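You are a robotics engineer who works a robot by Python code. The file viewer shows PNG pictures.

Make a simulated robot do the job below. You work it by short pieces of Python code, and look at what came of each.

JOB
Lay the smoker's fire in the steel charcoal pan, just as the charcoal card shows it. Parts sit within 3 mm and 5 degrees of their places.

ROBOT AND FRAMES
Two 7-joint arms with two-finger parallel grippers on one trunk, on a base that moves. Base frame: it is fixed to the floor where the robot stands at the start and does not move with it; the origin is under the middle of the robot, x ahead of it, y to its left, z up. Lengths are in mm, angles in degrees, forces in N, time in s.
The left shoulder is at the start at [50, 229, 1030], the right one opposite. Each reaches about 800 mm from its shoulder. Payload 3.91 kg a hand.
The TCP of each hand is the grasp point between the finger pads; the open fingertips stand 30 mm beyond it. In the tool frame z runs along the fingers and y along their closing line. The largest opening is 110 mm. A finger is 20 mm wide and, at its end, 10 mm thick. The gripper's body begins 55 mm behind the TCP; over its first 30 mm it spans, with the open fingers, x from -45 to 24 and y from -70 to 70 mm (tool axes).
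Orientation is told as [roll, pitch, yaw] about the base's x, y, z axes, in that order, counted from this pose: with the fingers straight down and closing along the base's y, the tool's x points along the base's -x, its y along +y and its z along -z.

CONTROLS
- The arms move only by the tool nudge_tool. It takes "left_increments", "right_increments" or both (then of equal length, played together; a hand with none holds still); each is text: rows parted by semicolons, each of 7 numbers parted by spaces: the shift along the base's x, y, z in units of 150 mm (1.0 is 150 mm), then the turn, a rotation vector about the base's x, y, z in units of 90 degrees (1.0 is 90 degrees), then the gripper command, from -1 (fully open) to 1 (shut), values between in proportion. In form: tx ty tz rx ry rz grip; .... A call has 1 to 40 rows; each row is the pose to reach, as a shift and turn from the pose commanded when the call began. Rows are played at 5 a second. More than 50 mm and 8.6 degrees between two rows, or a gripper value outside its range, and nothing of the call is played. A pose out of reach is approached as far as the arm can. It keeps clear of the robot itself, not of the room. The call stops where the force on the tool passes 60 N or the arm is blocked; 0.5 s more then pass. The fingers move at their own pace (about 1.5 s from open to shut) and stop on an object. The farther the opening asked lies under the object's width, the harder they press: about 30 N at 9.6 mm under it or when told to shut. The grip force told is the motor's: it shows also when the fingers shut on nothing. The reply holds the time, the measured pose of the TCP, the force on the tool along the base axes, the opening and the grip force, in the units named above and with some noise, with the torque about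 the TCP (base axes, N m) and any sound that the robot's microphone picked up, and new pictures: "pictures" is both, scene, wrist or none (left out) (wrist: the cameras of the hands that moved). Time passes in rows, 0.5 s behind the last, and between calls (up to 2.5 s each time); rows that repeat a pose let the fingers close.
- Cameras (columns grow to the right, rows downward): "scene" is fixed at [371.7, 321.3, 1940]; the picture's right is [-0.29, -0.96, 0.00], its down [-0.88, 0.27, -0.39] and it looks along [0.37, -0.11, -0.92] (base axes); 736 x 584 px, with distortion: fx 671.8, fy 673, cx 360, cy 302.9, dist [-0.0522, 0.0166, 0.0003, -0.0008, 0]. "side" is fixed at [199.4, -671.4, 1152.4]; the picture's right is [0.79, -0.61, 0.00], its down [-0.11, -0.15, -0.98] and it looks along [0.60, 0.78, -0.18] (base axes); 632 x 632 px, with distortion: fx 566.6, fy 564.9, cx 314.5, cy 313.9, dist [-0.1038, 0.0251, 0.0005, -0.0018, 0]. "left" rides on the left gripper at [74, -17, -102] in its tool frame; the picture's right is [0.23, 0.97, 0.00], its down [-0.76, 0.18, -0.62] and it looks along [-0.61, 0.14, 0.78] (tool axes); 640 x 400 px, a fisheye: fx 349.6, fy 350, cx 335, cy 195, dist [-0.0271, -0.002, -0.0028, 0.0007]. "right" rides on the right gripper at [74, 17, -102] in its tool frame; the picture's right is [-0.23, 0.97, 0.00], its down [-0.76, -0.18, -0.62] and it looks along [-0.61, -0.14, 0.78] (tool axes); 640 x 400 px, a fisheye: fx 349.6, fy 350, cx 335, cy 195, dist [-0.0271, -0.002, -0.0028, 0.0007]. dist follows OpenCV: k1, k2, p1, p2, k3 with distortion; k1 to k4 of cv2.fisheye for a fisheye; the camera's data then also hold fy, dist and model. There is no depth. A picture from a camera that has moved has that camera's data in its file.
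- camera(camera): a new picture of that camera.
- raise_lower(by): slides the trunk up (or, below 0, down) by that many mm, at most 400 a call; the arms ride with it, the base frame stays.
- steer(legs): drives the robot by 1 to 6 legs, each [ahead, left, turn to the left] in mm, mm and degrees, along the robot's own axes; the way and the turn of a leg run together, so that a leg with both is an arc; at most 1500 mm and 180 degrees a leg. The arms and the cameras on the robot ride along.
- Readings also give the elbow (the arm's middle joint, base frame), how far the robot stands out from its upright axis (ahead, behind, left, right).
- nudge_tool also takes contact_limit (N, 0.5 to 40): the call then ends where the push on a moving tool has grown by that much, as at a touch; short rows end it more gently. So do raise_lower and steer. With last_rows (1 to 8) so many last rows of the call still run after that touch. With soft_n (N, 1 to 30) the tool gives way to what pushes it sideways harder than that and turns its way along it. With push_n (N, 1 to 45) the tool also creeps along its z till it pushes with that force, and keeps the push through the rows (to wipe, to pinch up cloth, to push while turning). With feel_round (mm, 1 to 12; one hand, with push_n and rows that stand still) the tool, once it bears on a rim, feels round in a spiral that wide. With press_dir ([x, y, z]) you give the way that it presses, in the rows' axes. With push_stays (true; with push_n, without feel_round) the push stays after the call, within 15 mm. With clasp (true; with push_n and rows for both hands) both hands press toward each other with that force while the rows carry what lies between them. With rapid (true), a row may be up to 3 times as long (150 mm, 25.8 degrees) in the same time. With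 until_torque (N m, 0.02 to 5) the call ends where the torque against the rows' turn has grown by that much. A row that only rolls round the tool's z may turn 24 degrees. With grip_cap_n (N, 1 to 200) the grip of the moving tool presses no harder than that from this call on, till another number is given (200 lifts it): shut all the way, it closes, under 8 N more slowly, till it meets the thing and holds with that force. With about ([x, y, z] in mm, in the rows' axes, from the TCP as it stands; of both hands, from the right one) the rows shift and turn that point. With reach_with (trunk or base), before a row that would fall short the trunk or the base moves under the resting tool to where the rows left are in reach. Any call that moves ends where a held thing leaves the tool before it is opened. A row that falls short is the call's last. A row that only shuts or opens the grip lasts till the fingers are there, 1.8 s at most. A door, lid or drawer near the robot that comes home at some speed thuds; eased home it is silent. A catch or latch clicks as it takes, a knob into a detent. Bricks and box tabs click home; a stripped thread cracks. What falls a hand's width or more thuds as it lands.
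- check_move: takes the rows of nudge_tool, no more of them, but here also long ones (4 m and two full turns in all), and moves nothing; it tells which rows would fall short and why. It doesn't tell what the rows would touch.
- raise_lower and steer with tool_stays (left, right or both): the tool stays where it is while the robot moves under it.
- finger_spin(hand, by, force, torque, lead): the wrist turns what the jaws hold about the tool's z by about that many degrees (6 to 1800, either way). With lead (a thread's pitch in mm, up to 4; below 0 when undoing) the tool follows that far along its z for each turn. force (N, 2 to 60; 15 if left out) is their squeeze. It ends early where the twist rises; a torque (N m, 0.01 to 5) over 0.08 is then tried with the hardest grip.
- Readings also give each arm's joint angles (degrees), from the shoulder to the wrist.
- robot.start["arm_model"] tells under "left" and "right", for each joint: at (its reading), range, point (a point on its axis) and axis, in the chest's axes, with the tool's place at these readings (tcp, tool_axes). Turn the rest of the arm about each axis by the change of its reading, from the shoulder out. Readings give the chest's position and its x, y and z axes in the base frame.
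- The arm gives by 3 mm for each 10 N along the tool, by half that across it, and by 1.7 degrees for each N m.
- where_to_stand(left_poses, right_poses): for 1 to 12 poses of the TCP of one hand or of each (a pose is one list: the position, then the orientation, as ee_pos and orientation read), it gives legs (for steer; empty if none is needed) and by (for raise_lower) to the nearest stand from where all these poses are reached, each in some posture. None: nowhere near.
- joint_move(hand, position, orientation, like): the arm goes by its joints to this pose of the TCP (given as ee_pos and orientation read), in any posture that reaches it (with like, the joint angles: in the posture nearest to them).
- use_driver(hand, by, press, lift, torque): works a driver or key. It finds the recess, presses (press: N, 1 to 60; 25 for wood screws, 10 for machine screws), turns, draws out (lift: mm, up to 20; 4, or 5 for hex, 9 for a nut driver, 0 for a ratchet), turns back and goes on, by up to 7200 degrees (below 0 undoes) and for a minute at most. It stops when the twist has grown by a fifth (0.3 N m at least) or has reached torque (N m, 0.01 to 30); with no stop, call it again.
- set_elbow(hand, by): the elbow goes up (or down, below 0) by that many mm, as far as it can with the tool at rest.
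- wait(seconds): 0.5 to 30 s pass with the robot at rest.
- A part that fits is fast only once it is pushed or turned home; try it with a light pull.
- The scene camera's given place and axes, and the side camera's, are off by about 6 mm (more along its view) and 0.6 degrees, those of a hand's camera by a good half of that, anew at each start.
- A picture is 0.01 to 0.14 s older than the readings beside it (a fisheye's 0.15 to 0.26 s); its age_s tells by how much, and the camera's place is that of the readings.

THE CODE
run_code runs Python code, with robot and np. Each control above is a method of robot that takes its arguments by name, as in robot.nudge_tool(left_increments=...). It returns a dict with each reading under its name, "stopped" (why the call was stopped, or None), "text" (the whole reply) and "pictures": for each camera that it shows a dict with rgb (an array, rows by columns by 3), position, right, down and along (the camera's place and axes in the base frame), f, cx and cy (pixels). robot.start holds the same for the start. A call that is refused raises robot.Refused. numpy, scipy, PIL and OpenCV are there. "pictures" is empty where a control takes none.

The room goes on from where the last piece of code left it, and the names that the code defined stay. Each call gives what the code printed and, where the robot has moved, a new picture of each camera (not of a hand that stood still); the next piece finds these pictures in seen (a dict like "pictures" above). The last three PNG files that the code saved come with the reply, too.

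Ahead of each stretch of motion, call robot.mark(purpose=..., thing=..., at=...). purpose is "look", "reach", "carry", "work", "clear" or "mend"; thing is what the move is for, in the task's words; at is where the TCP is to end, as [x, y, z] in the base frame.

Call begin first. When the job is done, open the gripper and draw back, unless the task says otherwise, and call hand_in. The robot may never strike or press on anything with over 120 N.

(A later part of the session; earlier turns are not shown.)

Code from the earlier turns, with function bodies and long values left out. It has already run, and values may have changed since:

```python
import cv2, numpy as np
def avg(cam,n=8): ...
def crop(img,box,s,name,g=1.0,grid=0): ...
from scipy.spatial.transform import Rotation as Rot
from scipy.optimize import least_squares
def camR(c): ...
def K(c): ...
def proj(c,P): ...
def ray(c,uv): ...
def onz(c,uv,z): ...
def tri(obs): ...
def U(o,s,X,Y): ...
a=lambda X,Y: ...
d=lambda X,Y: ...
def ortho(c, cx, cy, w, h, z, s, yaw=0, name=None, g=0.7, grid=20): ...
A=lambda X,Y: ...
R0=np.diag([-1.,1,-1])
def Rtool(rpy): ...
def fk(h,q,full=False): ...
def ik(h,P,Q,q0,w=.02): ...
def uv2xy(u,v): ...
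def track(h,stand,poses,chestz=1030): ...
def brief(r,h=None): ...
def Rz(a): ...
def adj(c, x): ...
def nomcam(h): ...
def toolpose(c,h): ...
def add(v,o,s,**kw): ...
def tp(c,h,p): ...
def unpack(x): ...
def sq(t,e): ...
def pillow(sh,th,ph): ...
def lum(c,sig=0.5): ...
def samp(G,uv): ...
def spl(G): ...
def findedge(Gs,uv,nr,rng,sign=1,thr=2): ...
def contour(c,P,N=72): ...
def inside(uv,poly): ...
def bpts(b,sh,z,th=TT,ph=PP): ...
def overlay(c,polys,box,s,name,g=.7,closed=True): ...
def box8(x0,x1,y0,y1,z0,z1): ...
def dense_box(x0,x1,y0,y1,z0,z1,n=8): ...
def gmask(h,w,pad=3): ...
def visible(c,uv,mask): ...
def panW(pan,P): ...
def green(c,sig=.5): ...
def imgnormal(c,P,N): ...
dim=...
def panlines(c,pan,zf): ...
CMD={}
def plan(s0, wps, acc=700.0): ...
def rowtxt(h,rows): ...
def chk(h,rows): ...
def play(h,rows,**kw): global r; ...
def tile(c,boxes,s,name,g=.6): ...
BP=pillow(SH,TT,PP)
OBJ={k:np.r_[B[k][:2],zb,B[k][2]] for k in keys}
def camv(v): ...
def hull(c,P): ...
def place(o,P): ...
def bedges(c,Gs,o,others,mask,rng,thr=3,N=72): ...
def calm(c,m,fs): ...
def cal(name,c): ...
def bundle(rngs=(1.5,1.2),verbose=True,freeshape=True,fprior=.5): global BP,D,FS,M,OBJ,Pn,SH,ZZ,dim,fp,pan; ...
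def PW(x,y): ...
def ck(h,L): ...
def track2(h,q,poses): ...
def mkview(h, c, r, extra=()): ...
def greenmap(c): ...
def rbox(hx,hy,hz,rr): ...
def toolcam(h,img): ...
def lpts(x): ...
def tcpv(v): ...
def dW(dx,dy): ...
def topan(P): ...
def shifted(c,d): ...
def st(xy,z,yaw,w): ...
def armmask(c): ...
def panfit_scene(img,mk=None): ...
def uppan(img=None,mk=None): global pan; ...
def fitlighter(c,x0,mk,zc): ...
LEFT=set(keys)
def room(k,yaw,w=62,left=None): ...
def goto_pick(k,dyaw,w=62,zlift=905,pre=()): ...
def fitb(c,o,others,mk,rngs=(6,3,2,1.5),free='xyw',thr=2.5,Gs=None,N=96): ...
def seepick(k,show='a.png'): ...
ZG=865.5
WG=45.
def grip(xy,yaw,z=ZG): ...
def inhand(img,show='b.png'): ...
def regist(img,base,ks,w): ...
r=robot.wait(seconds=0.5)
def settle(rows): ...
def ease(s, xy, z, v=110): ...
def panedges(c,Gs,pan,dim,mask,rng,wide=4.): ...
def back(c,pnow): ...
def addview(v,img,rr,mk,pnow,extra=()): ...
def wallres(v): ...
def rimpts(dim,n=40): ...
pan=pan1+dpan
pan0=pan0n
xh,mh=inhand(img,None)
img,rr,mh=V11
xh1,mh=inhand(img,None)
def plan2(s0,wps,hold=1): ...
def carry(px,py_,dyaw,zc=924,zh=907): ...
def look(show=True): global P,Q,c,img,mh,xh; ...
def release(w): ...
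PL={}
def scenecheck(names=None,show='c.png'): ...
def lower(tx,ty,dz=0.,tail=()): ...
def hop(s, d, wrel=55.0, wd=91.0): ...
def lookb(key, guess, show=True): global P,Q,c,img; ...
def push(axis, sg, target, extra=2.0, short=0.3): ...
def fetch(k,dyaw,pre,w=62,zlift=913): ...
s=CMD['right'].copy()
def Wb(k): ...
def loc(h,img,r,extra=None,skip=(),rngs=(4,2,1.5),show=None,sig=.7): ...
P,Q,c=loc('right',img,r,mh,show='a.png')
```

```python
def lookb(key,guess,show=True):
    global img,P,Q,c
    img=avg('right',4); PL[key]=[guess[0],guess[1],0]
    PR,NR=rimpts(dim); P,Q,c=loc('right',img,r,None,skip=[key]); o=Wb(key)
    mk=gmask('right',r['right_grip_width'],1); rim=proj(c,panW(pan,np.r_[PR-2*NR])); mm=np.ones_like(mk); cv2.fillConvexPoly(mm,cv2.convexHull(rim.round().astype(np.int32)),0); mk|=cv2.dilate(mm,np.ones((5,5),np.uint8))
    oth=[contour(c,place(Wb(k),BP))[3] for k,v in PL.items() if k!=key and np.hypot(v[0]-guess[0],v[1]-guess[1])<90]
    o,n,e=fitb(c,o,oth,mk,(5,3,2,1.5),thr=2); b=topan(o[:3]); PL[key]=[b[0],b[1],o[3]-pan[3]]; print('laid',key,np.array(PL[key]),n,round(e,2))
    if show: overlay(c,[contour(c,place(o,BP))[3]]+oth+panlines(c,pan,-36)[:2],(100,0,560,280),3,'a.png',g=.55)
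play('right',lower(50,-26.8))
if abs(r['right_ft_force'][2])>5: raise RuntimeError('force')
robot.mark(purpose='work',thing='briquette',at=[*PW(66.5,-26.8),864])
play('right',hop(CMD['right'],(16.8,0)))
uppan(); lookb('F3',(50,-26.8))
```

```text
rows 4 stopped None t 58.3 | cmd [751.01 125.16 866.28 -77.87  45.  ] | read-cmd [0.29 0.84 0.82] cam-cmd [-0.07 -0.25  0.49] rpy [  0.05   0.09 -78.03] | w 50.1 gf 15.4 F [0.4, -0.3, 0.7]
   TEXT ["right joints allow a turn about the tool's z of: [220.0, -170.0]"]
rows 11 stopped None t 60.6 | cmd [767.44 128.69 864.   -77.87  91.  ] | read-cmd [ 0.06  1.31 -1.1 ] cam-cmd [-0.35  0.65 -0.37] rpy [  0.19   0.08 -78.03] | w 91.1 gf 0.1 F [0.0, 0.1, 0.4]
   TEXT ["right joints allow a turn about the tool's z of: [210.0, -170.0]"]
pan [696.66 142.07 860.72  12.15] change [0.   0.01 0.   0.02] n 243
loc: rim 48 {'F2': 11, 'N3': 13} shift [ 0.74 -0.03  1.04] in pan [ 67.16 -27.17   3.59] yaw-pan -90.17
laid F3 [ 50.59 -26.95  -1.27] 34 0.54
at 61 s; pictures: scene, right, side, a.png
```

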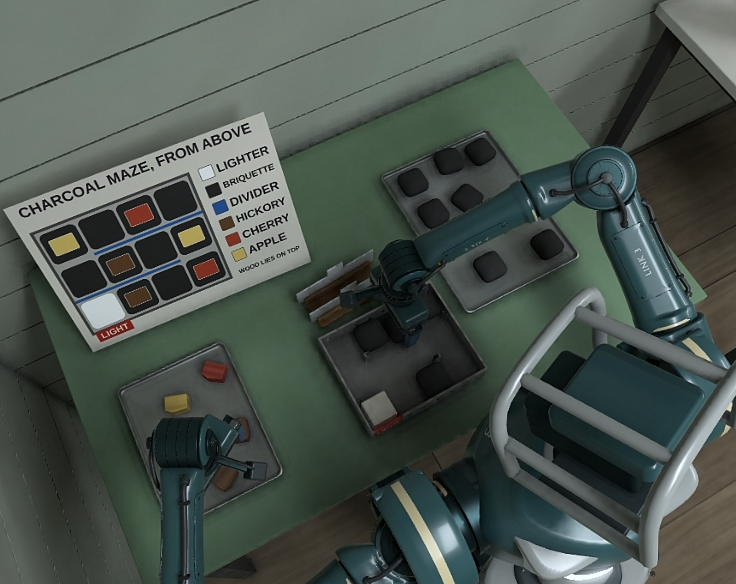

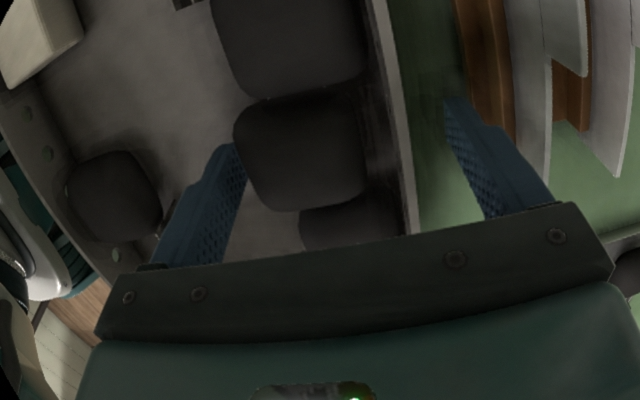

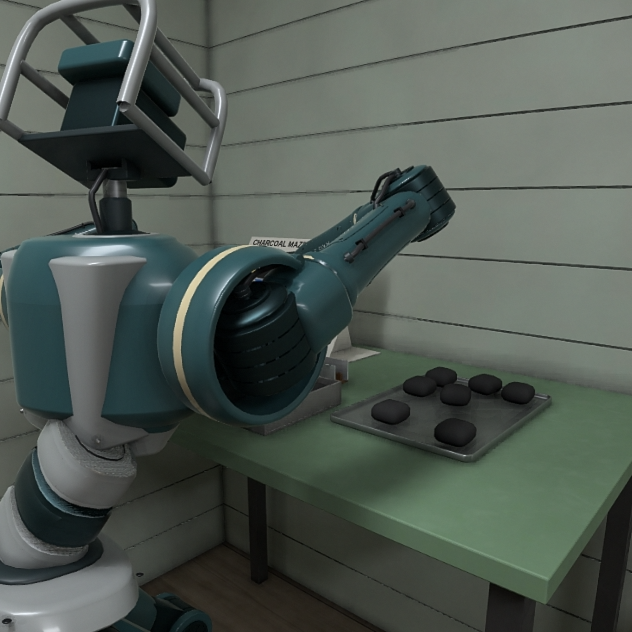

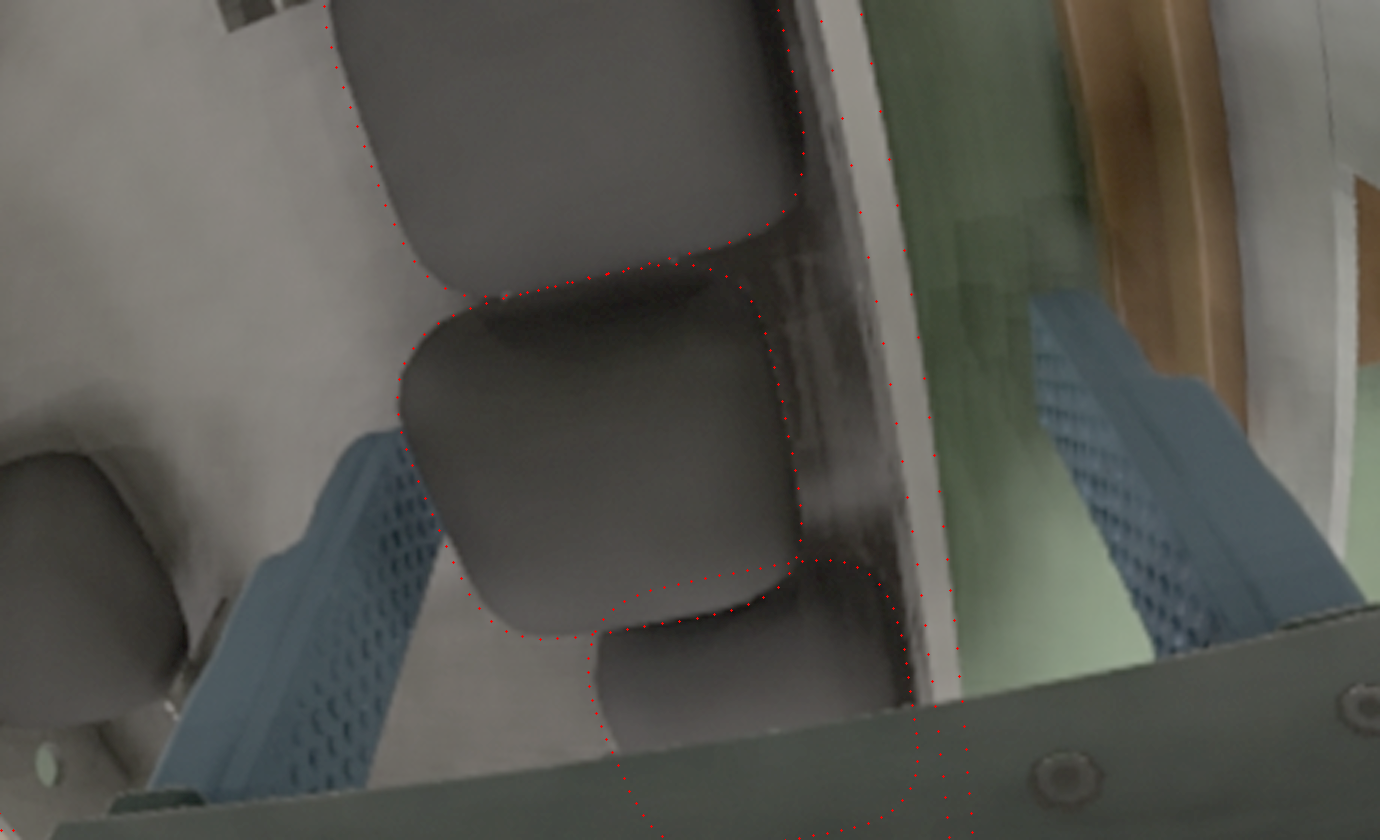

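```python
def fetch2(k,dyaw,pre):
    global XG
    fetch(k,dyaw,pre); XG,_=inhand(avg('right',3),None)
def look(show=True):
    global img,xh,mh,P,Q,c
    img=avg('right',4); x2,mh=inhand(img,None); xh=XG.copy()
    if np.abs(x2[:3]-XG[:3]).max()>1.5: print('!! in-hand differs')
    P,Q,c=loc('right',img,r,mh,show='a.png' if show else None); print('briquette',topan(P+Q@xh[:3]))
push(0,1,61.6)
lookb('F3',(61.6,-26.9),False)
s=CMD['right'].copy(); s[4]=66
fetch2('d',-90,[s])
scenecheck()
carry(50,81.6,-90); look()
```

```text
push: shift 0.0 w 63.1
rows 3 stopped None t 61.8 | cmd [767.44 128.69 864.   -77.87  63.12] | read-cmd [ 0.06  1.31 -1.1 ] cam-cmd [-0.46  0.65 -0.47] rpy [  0.18   0.08 -78.03] | w 63.1 gf 0.1 F [0.2, 0.4, 0.0]
   TEXT ["right joints allow a turn about the tool's z of: [210.0, -170.0]"]
loc: rim 38 {'F2': 12, 'N3': 23} shift [0.89 0.17 0.43] in pan [ 67.3  -27.     2.94] yaw-pan -90.16
laid F3 [ 62.39 -26.47  -4.65] 22 0.46
rows 13 stopped None t 65.2 | cmd [949.64  -7.11 865.8  -77.62  45.  ] | read-cmd [1.36 0.21 1.1 ] cam-cmd [-0.36  0.54  0.39] rpy [  0.01   0.   -77.53] | w 49.9 gf 15.4 F [0.4, 0.5, -0.4]
   TEXT ["right joints allow a turn about the tool's z of: [220.0, -130.0]"]
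in hand [ 1.36 -0.04 27.26 -0.98 -0.68 -0.26] 82 0.2
pan [696.65 142.07 860.72  12.12] change [-0.01 -0.    0.   -0.03] n 273
 scene F2 [60.91 27.57] yaw 0.1 74 0.1
 scene F4 [ 62.17 -80.09] yaw 0.4 68 0.19
 scene N3 [-61.08 -26.94] yaw -0.2 70 0.15
 scene F3 [ 60.99 -25.59] yaw 0.7 71 0.19
rows 13 stopped None t 67.9 | cmd [728.4  232.35 907.   -77.88  45.  ] | read-cmd [-0.    0.15  0.2 ] cam-cmd [-2.02  0.82  2.  ] rpy [ -0.06  -0.14 -78.06] | w 49.9 gf 15.2 F [0.5, -0.7, -0.6]
   TEXT ["right joints allow a turn about the tool's z of: [90.0, -170.0]"]
in hand [ 1.46  0.01 26.95 -0.61 -0.09 -0.26] 62 0.17
loc: rim 73 {} shift [0.79 0.79 0.02] in pan [50.05 82.89 47.4 ] yaw-pan -90.2
briquette [50.01 84.19 20.14]
at 68 s; pictures: scene, right, side, c.png, a.png
```

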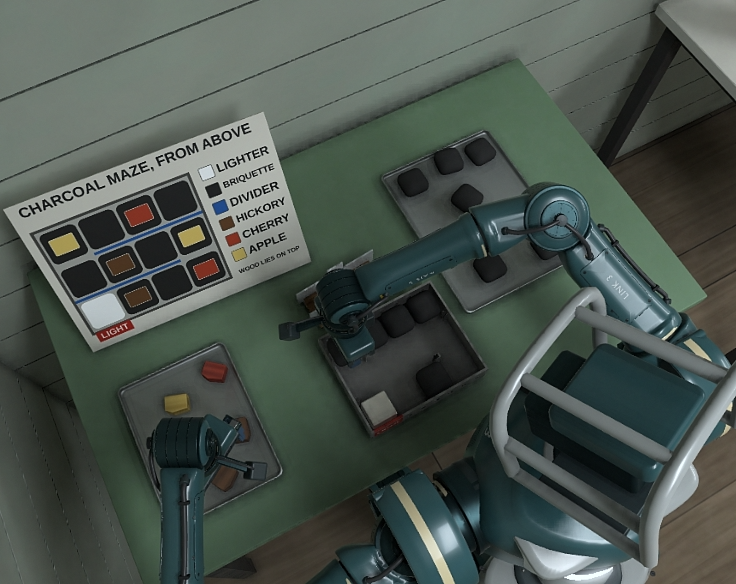

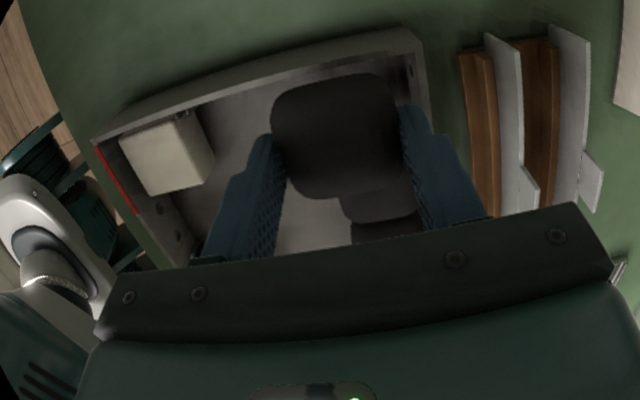

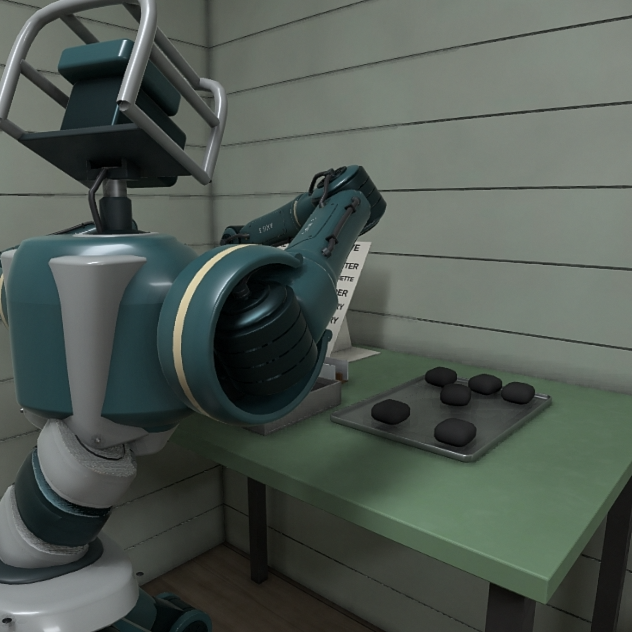

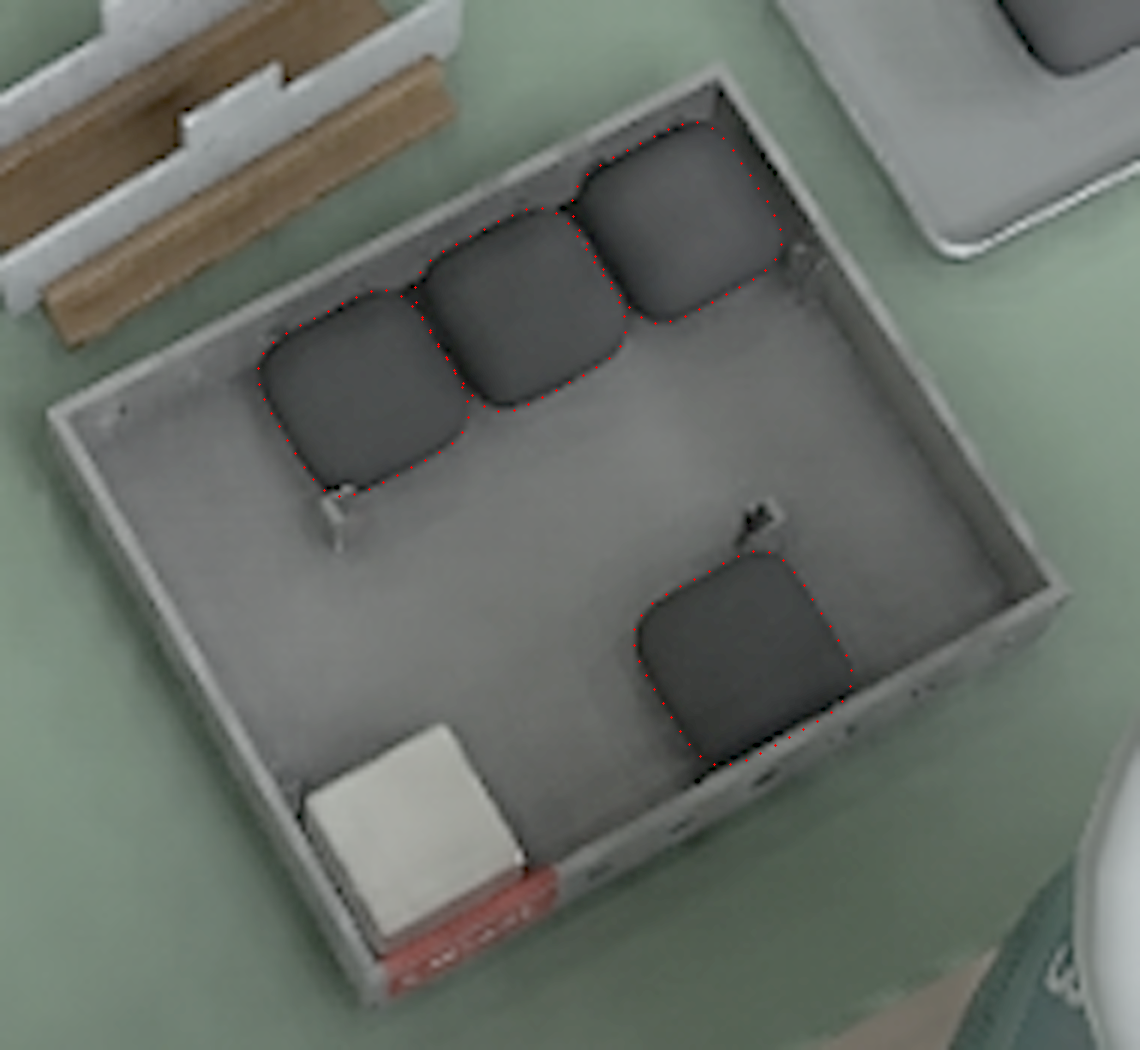

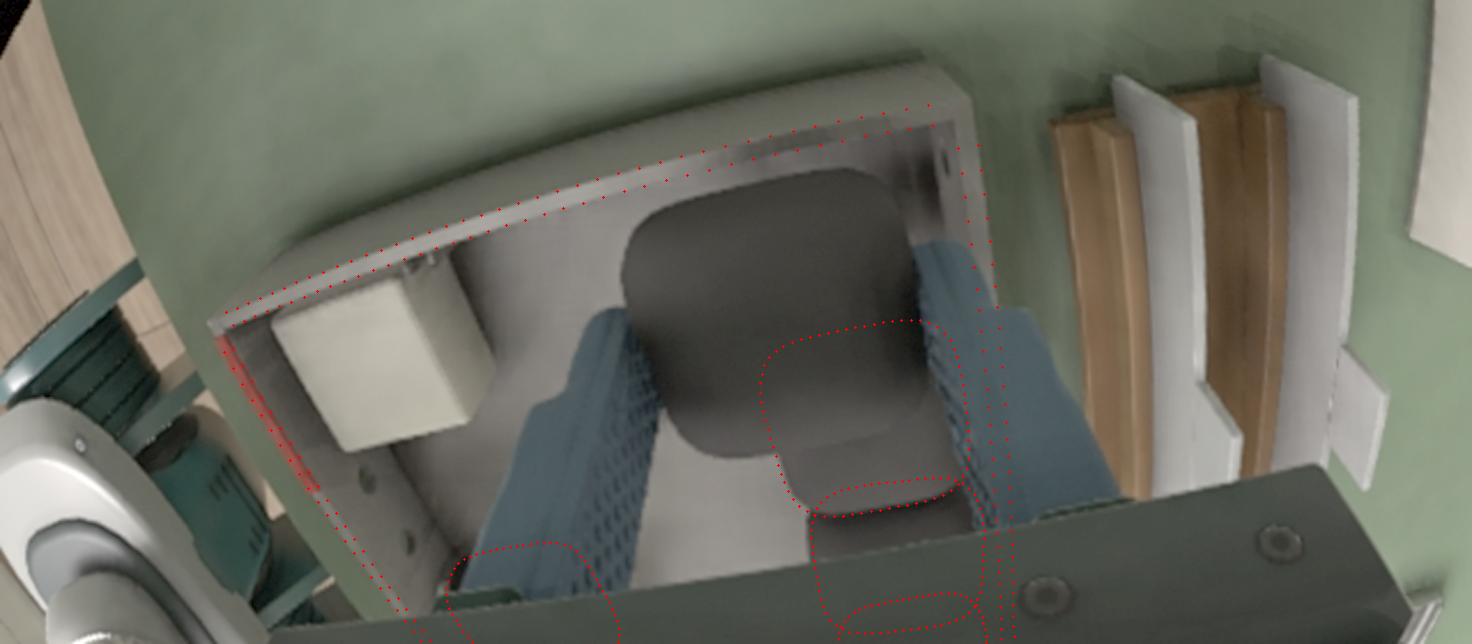

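```python
PL['F3']=[61.3,-26.1,.3]
c12=camv('r12'); tp0=lambda P:(P-pan0[:3])@Rz(pan0[3])
for nm,uv in dict(bo1=(618,320),bo2=(655,575),bi1=(520,362),bi2=(548,578),ck1=(277,385),ck2=(320,630)).items():
    print(nm,[tp0(onz(c12,[U((350,30),12,*uv)],pan0[2]+z))[0].round(1).tolist() for z in(-6,-8)])
for uv in((205,160),(485,120)): print(tp0(onz(c12,[U((350,30),12,*uv)],pan0[2]-36)))
b=topan(P+Q@xh[:3]); s=CMD['right']; xy=s[:2]+dW(50.3-b[0],82.3-b[1])
play('right',[st(xy,902,s[3],s[4]),st(xy,897,s[3],s[4]),st(xy,896,s[3],s[4]),st(xy,896,s[3],s[4])]); look()
```

```text
bo1 [[25.9, 56.6, -6.0], [26.5, 56.8, -8.0]]
bo2 [[33.9, 56.4, -6.0], [34.6, 56.7, -8.0]]
bi1 [[26.6, 53.6, -6.0], [27.3, 53.8, -8.0]]
bi2 [[33.4, 53.3, -6.0], [34.1, 53.5, -8.0]]
ck1 [[26.0, 46.6, -6.0], [26.7, 46.7, -8.0]]
ck2 [[33.7, 46.5, -6.0], [34.5, 46.5, -8.0]]
[[ 26.41  46.8  -36.  ]]
[[ 26.77  56.77 -36.  ]]
rows 4 stopped None t 68.8 | cmd [729.08 230.56 896.   -77.88  45.  ] | read-cmd [0.02 0.04 0.1 ] cam-cmd [-0.81  1.19 -0.34] rpy [  0.08  -0.06 -78.  ] | w 49.9 gf 14.9 F [0.1, -0.1, -0.6]
   TEXT ["right joints allow a turn about the tool's z of: [90.0, -170.0]"]
in hand [ 1.63  0.16 26.53 -0.42  0.47 -0.15] 55 0.2
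loc: rim 82 {'F2': 5} shift [0.74 0.47 0.12] in pan [50.86 80.69 35.28] yaw-pan -90.17
briquette [50.87 82.01  8.02]
at 69 s; pictures: scene, right, side, a.png
```

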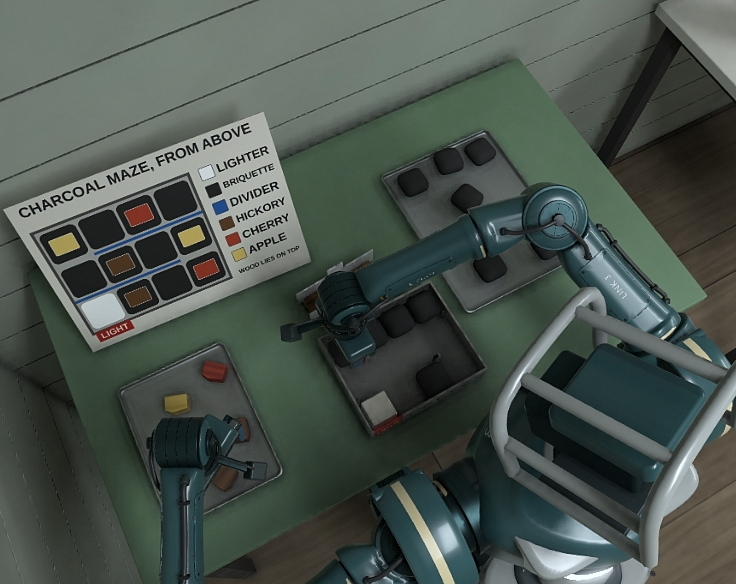

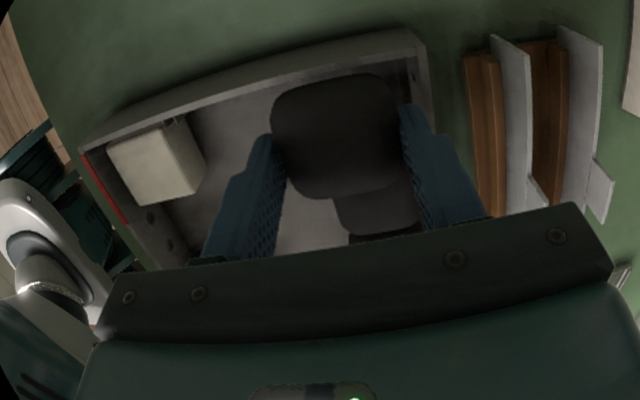

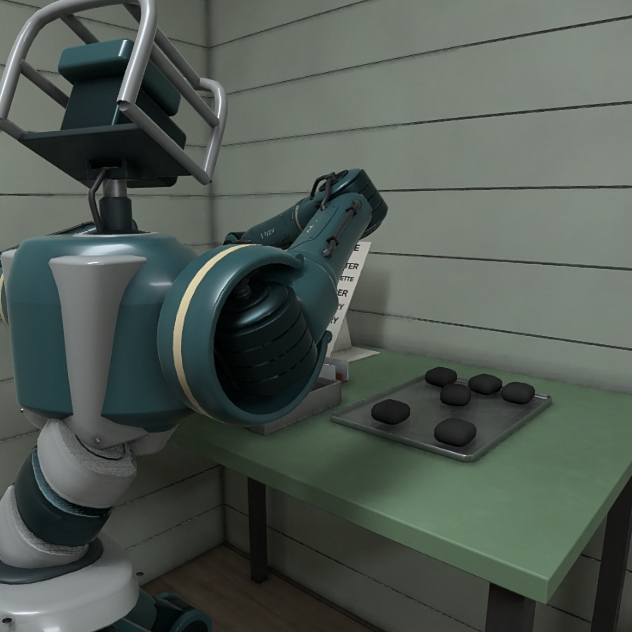

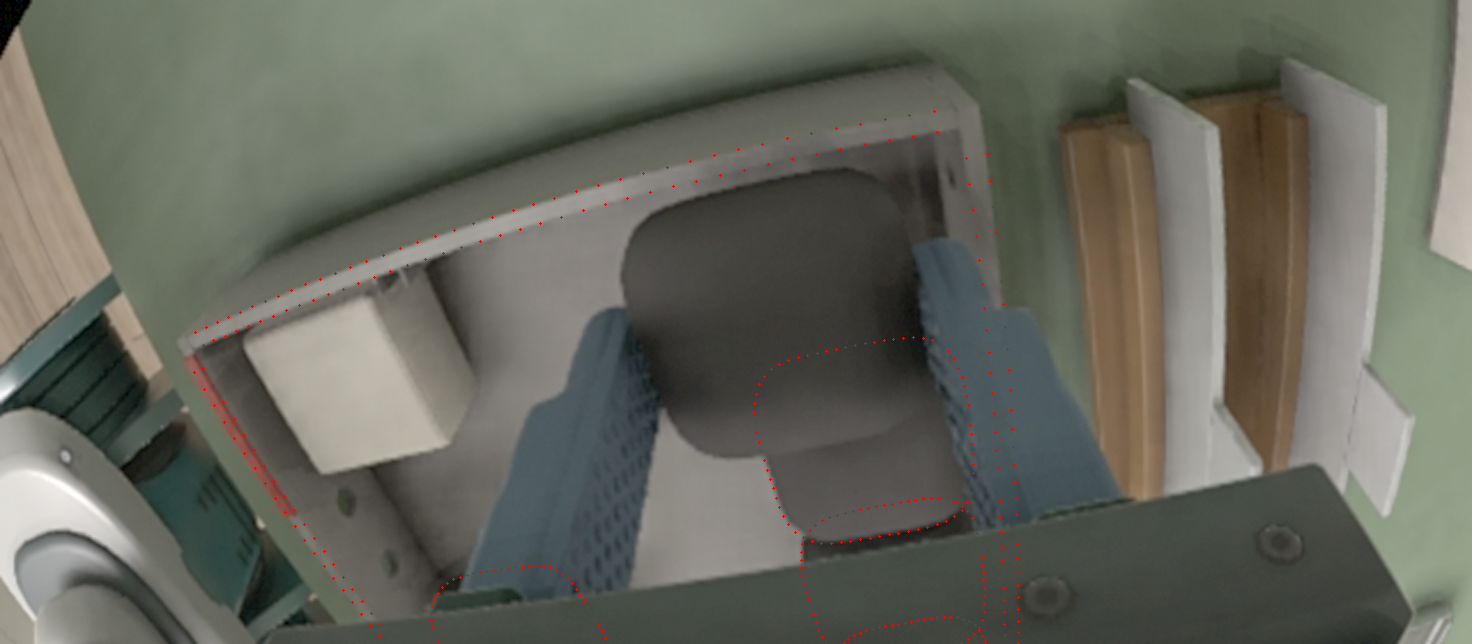

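```python
play('right',lower(50.5,82.3))
if np.abs(r['right_ft_force']).max()>5: raise RuntimeError('force')
robot.mark(purpose='work',thing='briquette',at=[*PW(66.5,81),864])
play('right',hop(CMD['right'],(16.0,0.6),wd=90))
uppan(); lookb('F1',(50.5,82.3))
```

```text
rows 4 stopped None t 69.7 | cmd [728.66 230.77 867.14 -77.88  45.  ] | read-cmd [-0.46  0.93  0.26] cam-cmd [-1.56  0.36  0.34] rpy [  0.    -0.06 -78.11] | w 49.9 gf 14.7 F [-0.5, 1.1, 1.7]
   TEXT ["right joints allow a turn about the tool's z of: [90.0, -170.0]"]
rows 11 stopped None t 72.5 | cmd [744.18 234.72 864.   -77.88  90.  ] | read-cmd [-0.28  0.28  0.4 ] cam-cmd [-1.06  1.27 -0.11] rpy [  0.03   0.08 -78.17] | w 90.2 gf 0.0 F [0.6, -0.5, 0.5]
   TEXT ["right joints allow a turn about the tool's z of: [90.0, -160.0]"]
pan [696.68 142.03 860.72  12.13] change [ 0.03 -0.04  0.    0.01] n 235
loc: rim 87 {'F2': 6} shift [1.1  0.05 0.56] in pan [66.51 81.36  3.98] yaw-pan -90.26
laid F1 [50.04 83.44 -0.38] 19 0.38
at 73 s; pictures: scene, right, side, a.png
```

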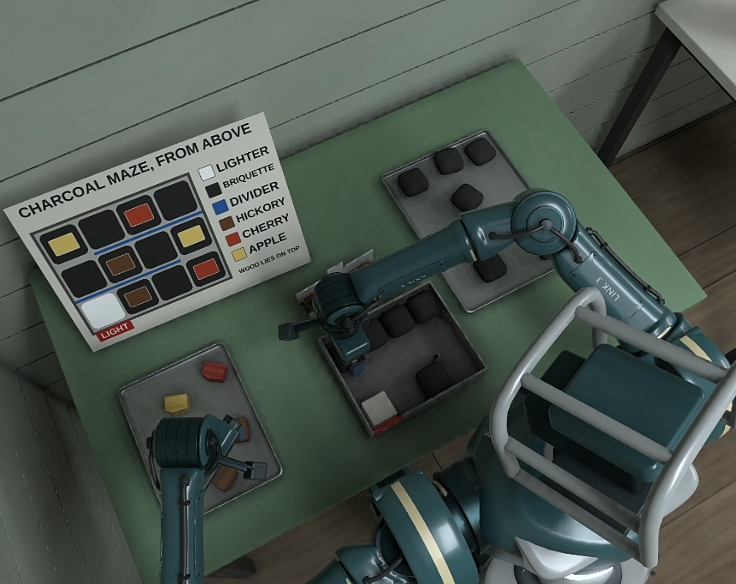

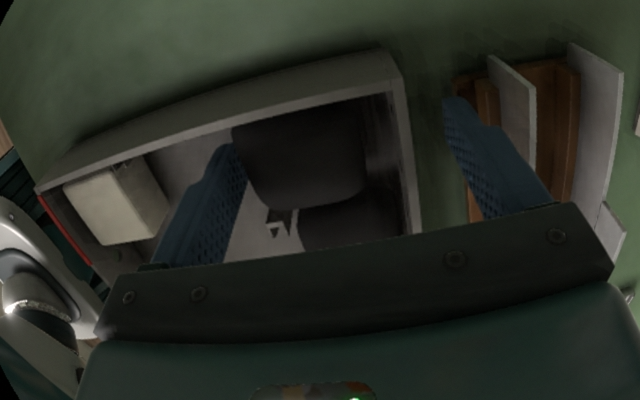

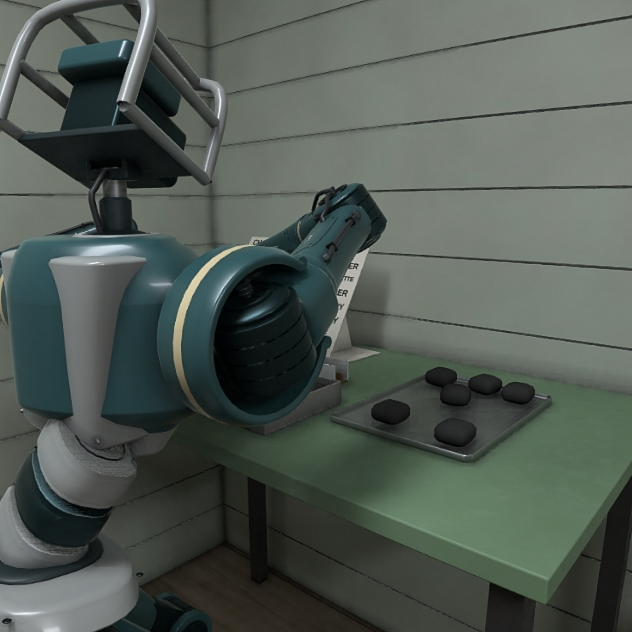

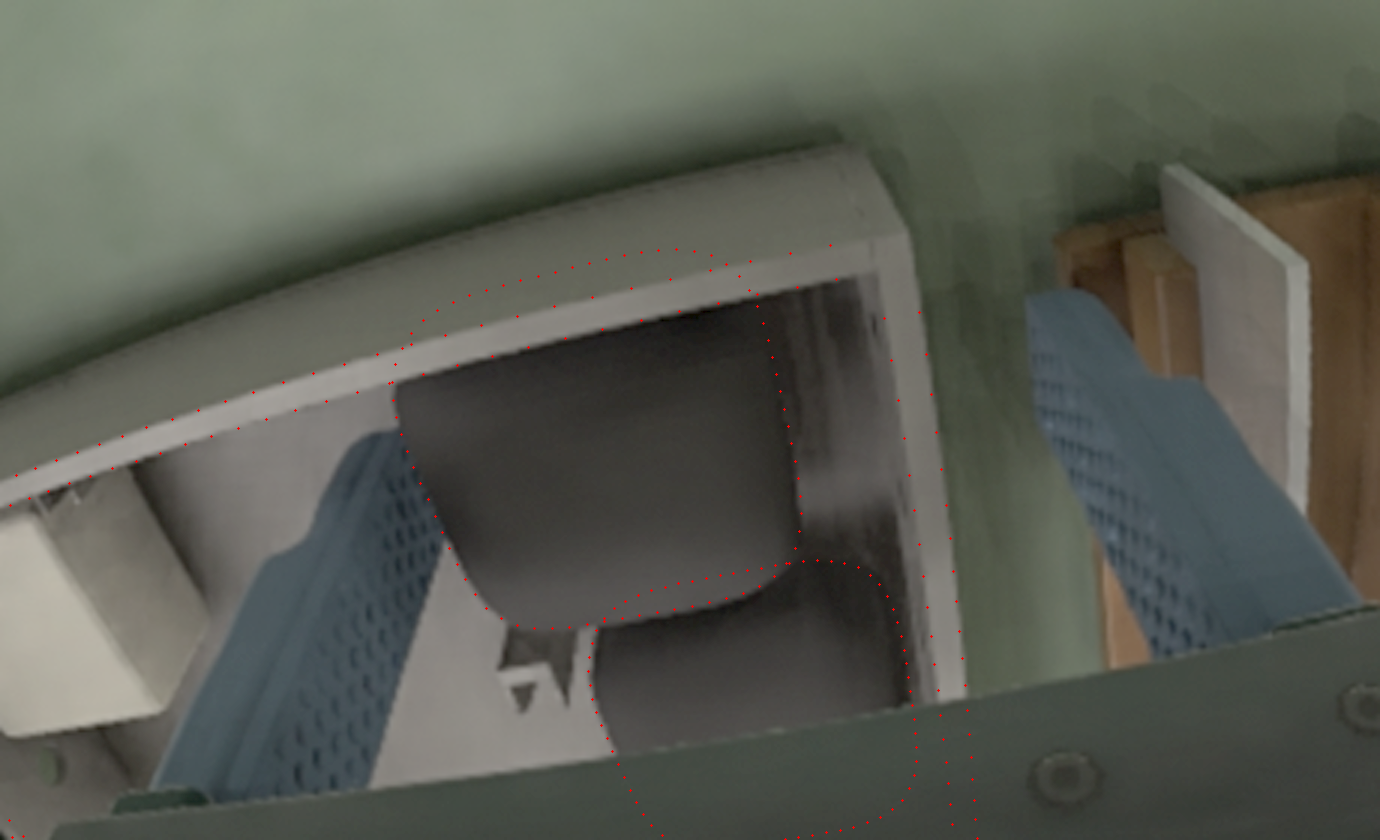

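```python
def push(axis,sg,target,lat=0.,short=.2):
    hc=topan(P)[axis]*sg; face=abs(target)-25.7-short; wall=(94.1,113.1)[axis]
    c_=max(hc,(face+wall+2.8)/2); w=2*(c_-face); d=[lat,lat]; d[axis]=sg*(c_-hc)
    s=CMD['right']; xy=s[:2]+dW(*d); print('push: shift',round(c_-hc,1),'w',round(w,1))
    play('right',[st(xy,s[2],s[3],s[4]-12),st(xy,s[2],s[3],w),st(xy,s[2],s[3],w)])
def scenecheck(names=None,show='c.png',upd=()):
    im=uppan(); c=cal('scene',im); Gs=spl(lum(c)); mk=armmask(c)
    W={k:Wb(k) for k in PL}; cons={k:contour(c,place(o,BP))[3] for k,o in W.items()}
    PR,NR=rimpts(dim); rim=hull(c,panW(pan,PR-2*NR)); mm=np.ones_like(mk); cv2.fillConvexPoly(mm,(rim*8).round().astype(np.int32),0,shift=3); mk=mk|cv2.dilate(mm,np.ones((3,3),np.uint8))
    out=[]; Lh=hull(c,panW(pan,box8(-83,-37,58,104,-36,-8)))
    for k in (names or PL):
        try:
            o,n,e=fitb(c,W[k],[cons[q] for q in cons if q!=k]+[Lh],mk,(2,1.5,1.2),thr=2,Gs=Gs); b=topan(o[:3]); print(' scene',k,b[:2],'yaw',round(o[3]-pan[3],1),n,round(e,2)); out.append(contour(c,place(o,BP),40)[3])
            if k in upd: PL[k]=[b[0],b[1],o[3]-pan[3]]
        except Exception as ex: print(k,ex)
    if show: overlay(c,out,(310,270,500,445),6,show,g=.5)
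push(0,1,61.6,lat=-1.3)
PL['F1']=[61.5,82,0]
s=CMD['right'].copy(); s[4]=66
fetch2('i',-90,[s])
scenecheck(upd=['F1'])
carry(-50,27,-90); look()
```

```text
push: shift 0.0 w 61.6
rows 3 stopped None t 73.6 | cmd [744.45 233.45 864.   -77.88  61.62] | read-cmd [0.35 0.75 0.2 ] cam-cmd [-0.78  1.14  0.08] rpy [  0.08   0.07 -78.12] | w 61.1 gf 0.0 F [0.8, -1.6, 1.0]
   TEXT ["right joints allow a turn about the tool's z of: [90.0, -160.0]"]
rows 15 stopped None t 77.6 | cmd [813.66 -68.89 865.8  -78.84  45.  ] | read-cmd [ 0.34  2.99 -1.6 ] cam-cmd [-1.18  2.19 -1.03] rpy [ -0.12  -0.18 -78.91] | w 50.1 gf 15.4 F [0.2, 0.8, 0.2]
   TEXT ["right joints allow a turn about the tool's z of: [200.0, -150.0]"]
in hand [-0.72 -0.02 25.68 -0.57 -0.95 -0.17] 82 0.21
pan [696.59 142.08 860.72  12.12] change [-0.09  0.06  0.   -0.  ] n 273
 scene F2 [60.96 27.42] yaw -0.0 56 0.15
 scene F4 [ 62.17 -80.43] yaw 0.1 49 0.19
 scene N3 [-61.04 -26.94] yaw -0.4 71 0.2
 scene F3 [ 61.   -26.87] yaw -0.2 54 0.11
 scene F1 [61.4  81.62] yaw -0.1 48 0.19
rows 12 stopped None t 80.2 | cmd [642.04 157.98 907.   -77.88  45.  ] | read-cmd [2.76 0.52 2.3 ] cam-cmd [0.51 0.64 2.16] rpy [ -0.17  -0.08 -78.01] | w 50.1 gf 15.1 F [0.3, 0.8, -0.5]
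   TEXT ["right joints allow a turn about the tool's z of: [140.0, -190.0]"]
in hand [-0.65 -0.09 25.35 -0.43 -0.66 -0.2 ] 54 0.2
loc: rim 40 {'F2': 23, 'N3': 12, 'F3': 23} shift [ 0.12 -0.16 -0.97] in pan [-48.2   27.05  47.54] yaw-pan -90.13
briquette [-48.3   26.31  21.86]
at 80 s; pictures: scene, right, side, c.png, a.png
```

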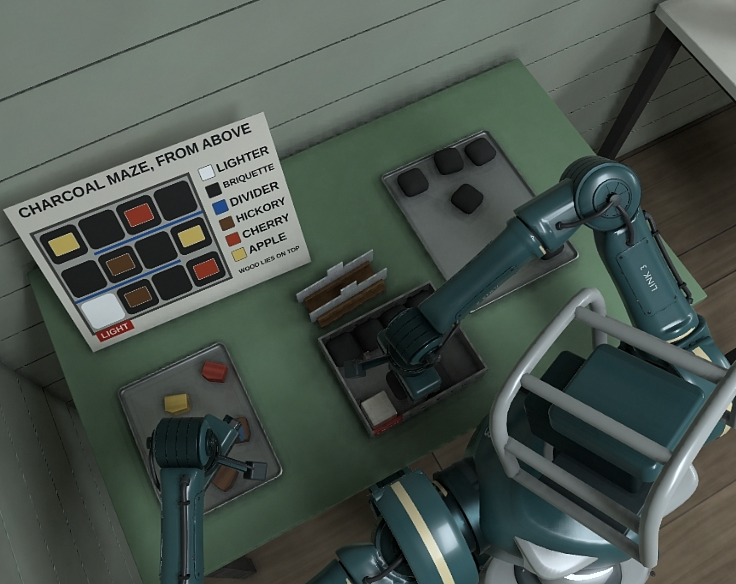

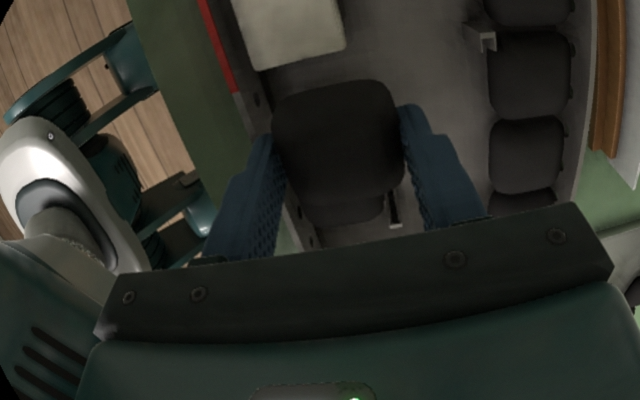

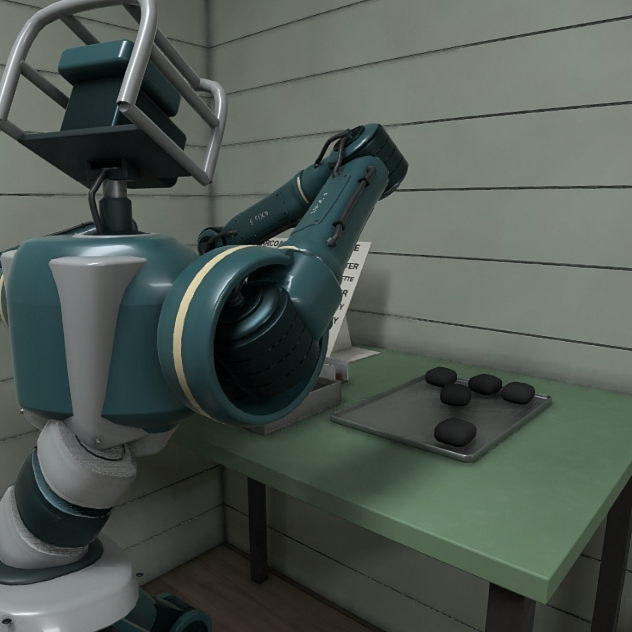

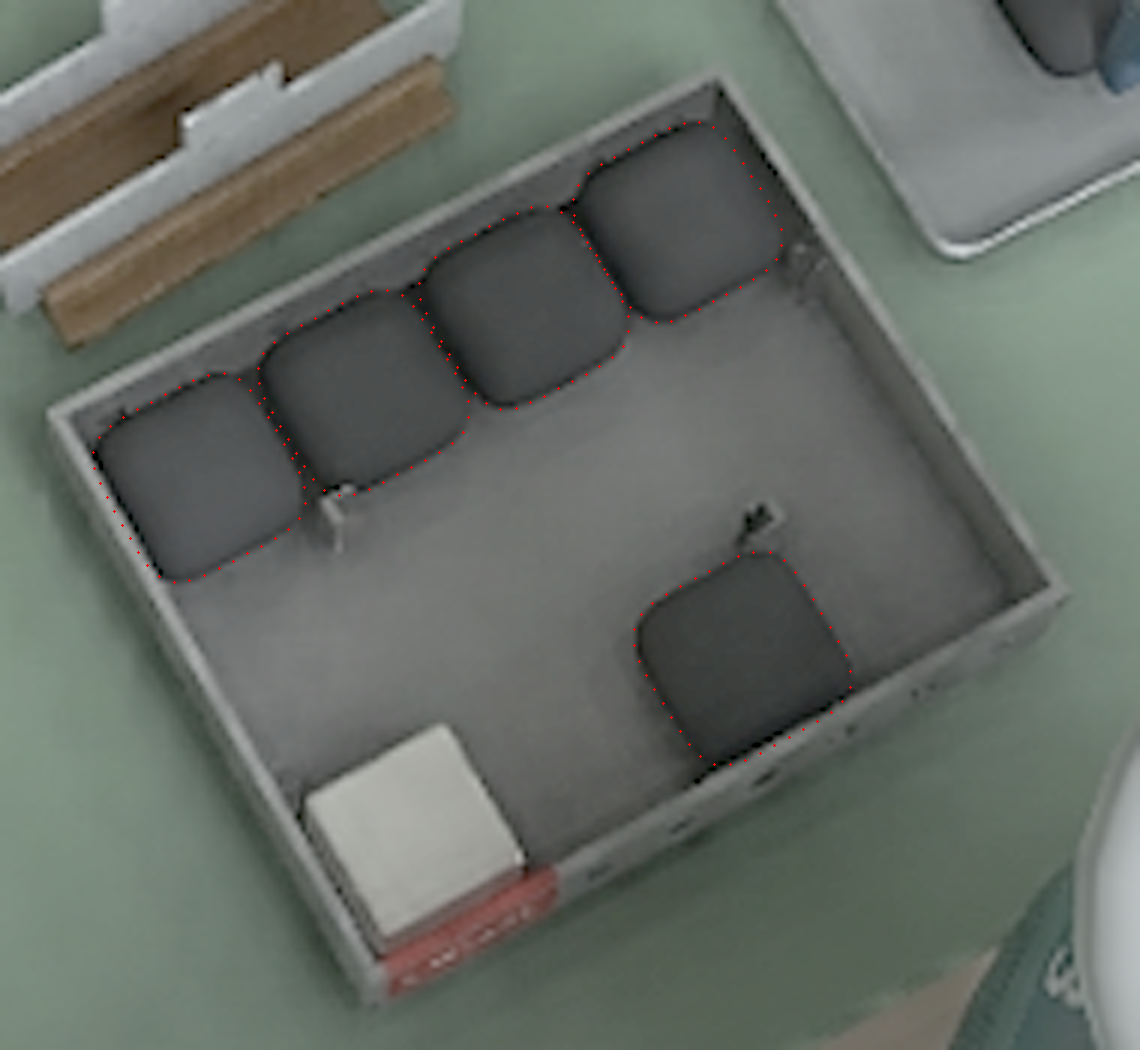

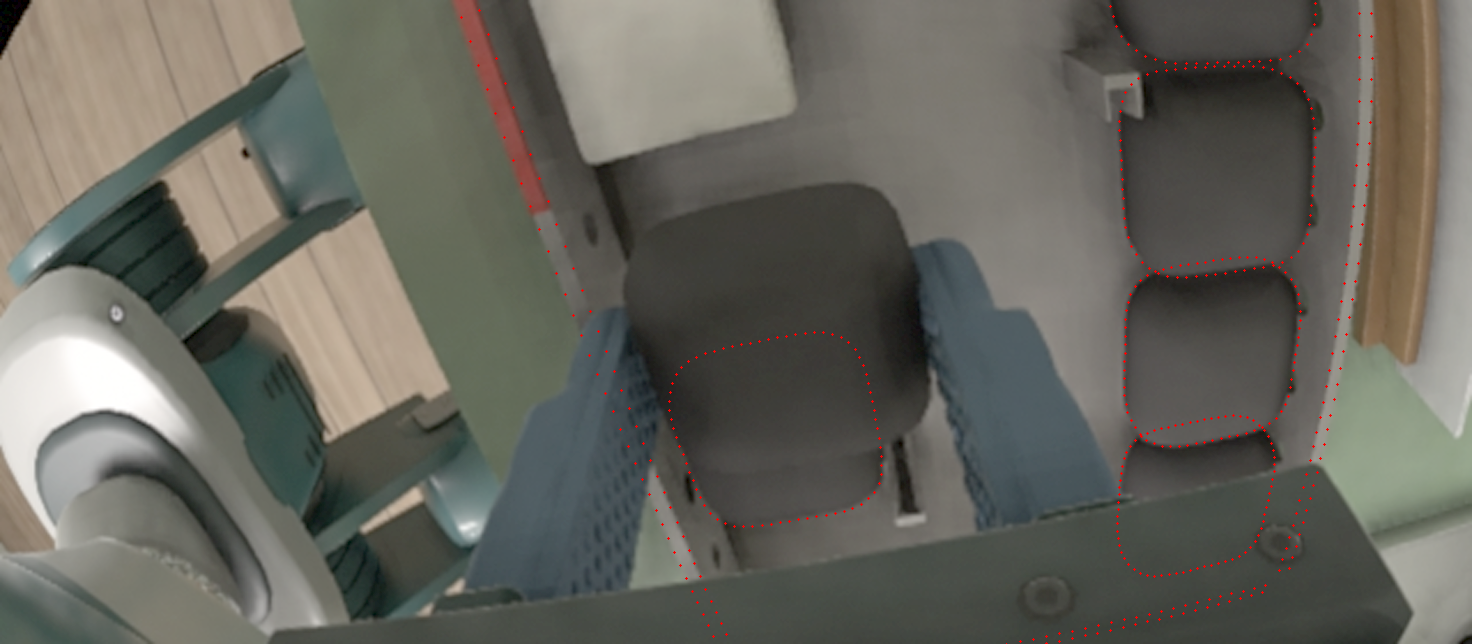

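```python
PL['F3']=[61.1,-26.7,0]
rows=lower(-49.4,27.1); hp=hop(rows[-1],(-17.2,0),wd=92); print(chk('right',np.r_[rows,hp]))
play('right',rows)
if np.abs(r['right_ft_force']).max()>5: raise RuntimeError('force')
robot.mark(purpose='work',thing='briquette',at=[*PW(-66.5,27),864])
play('right',hp)
uppan(); lookb('N2',(-49.5,27))
```

```text
every row is in reach
rows 5 stopped None t 81.5 | cmd [640.8  158.52 865.08 -77.88  45.  ] | read-cmd [ 0.9  -0.22  0.32] cam-cmd [-0.08  0.    0.9 ] rpy [ -0.13  -0.03 -78.  ] | w 50.1 gf 14.8 F [0.2, 0.1, -0.6]
   TEXT ["right joints allow a turn about the tool's z of: [140.0, -190.0]"]
rows 11 stopped None t 84.2 | cmd [623.98 154.91 864.   -77.88  92.  ] | read-cmd [ 1.52  0.19 -0.4 ] cam-cmd [-0.24  0.68 -0.58] rpy [ -0.11   0.01 -77.84] | w 92.3 gf 0.0 F [-0.4, 0.0, 0.5]
   TEXT ["right joints allow a turn about the tool's z of: [140.0, -190.0]"]
pan [696.57 142.01 860.72  12.12] change [-0.02 -0.07  0.   -0.01] n 209
loc: rim 20 {'F2': 11, 'N3': 8, 'F3': 12, 'F1': 6} shift [ 0.17 -0.02  0.04] in pan [-67.39  28.09   2.83] yaw-pan -89.98
laid N2 [-50.48  27.56  -0.62] 40 0.3
at 84 s; pictures: scene, right, side, a.png
```

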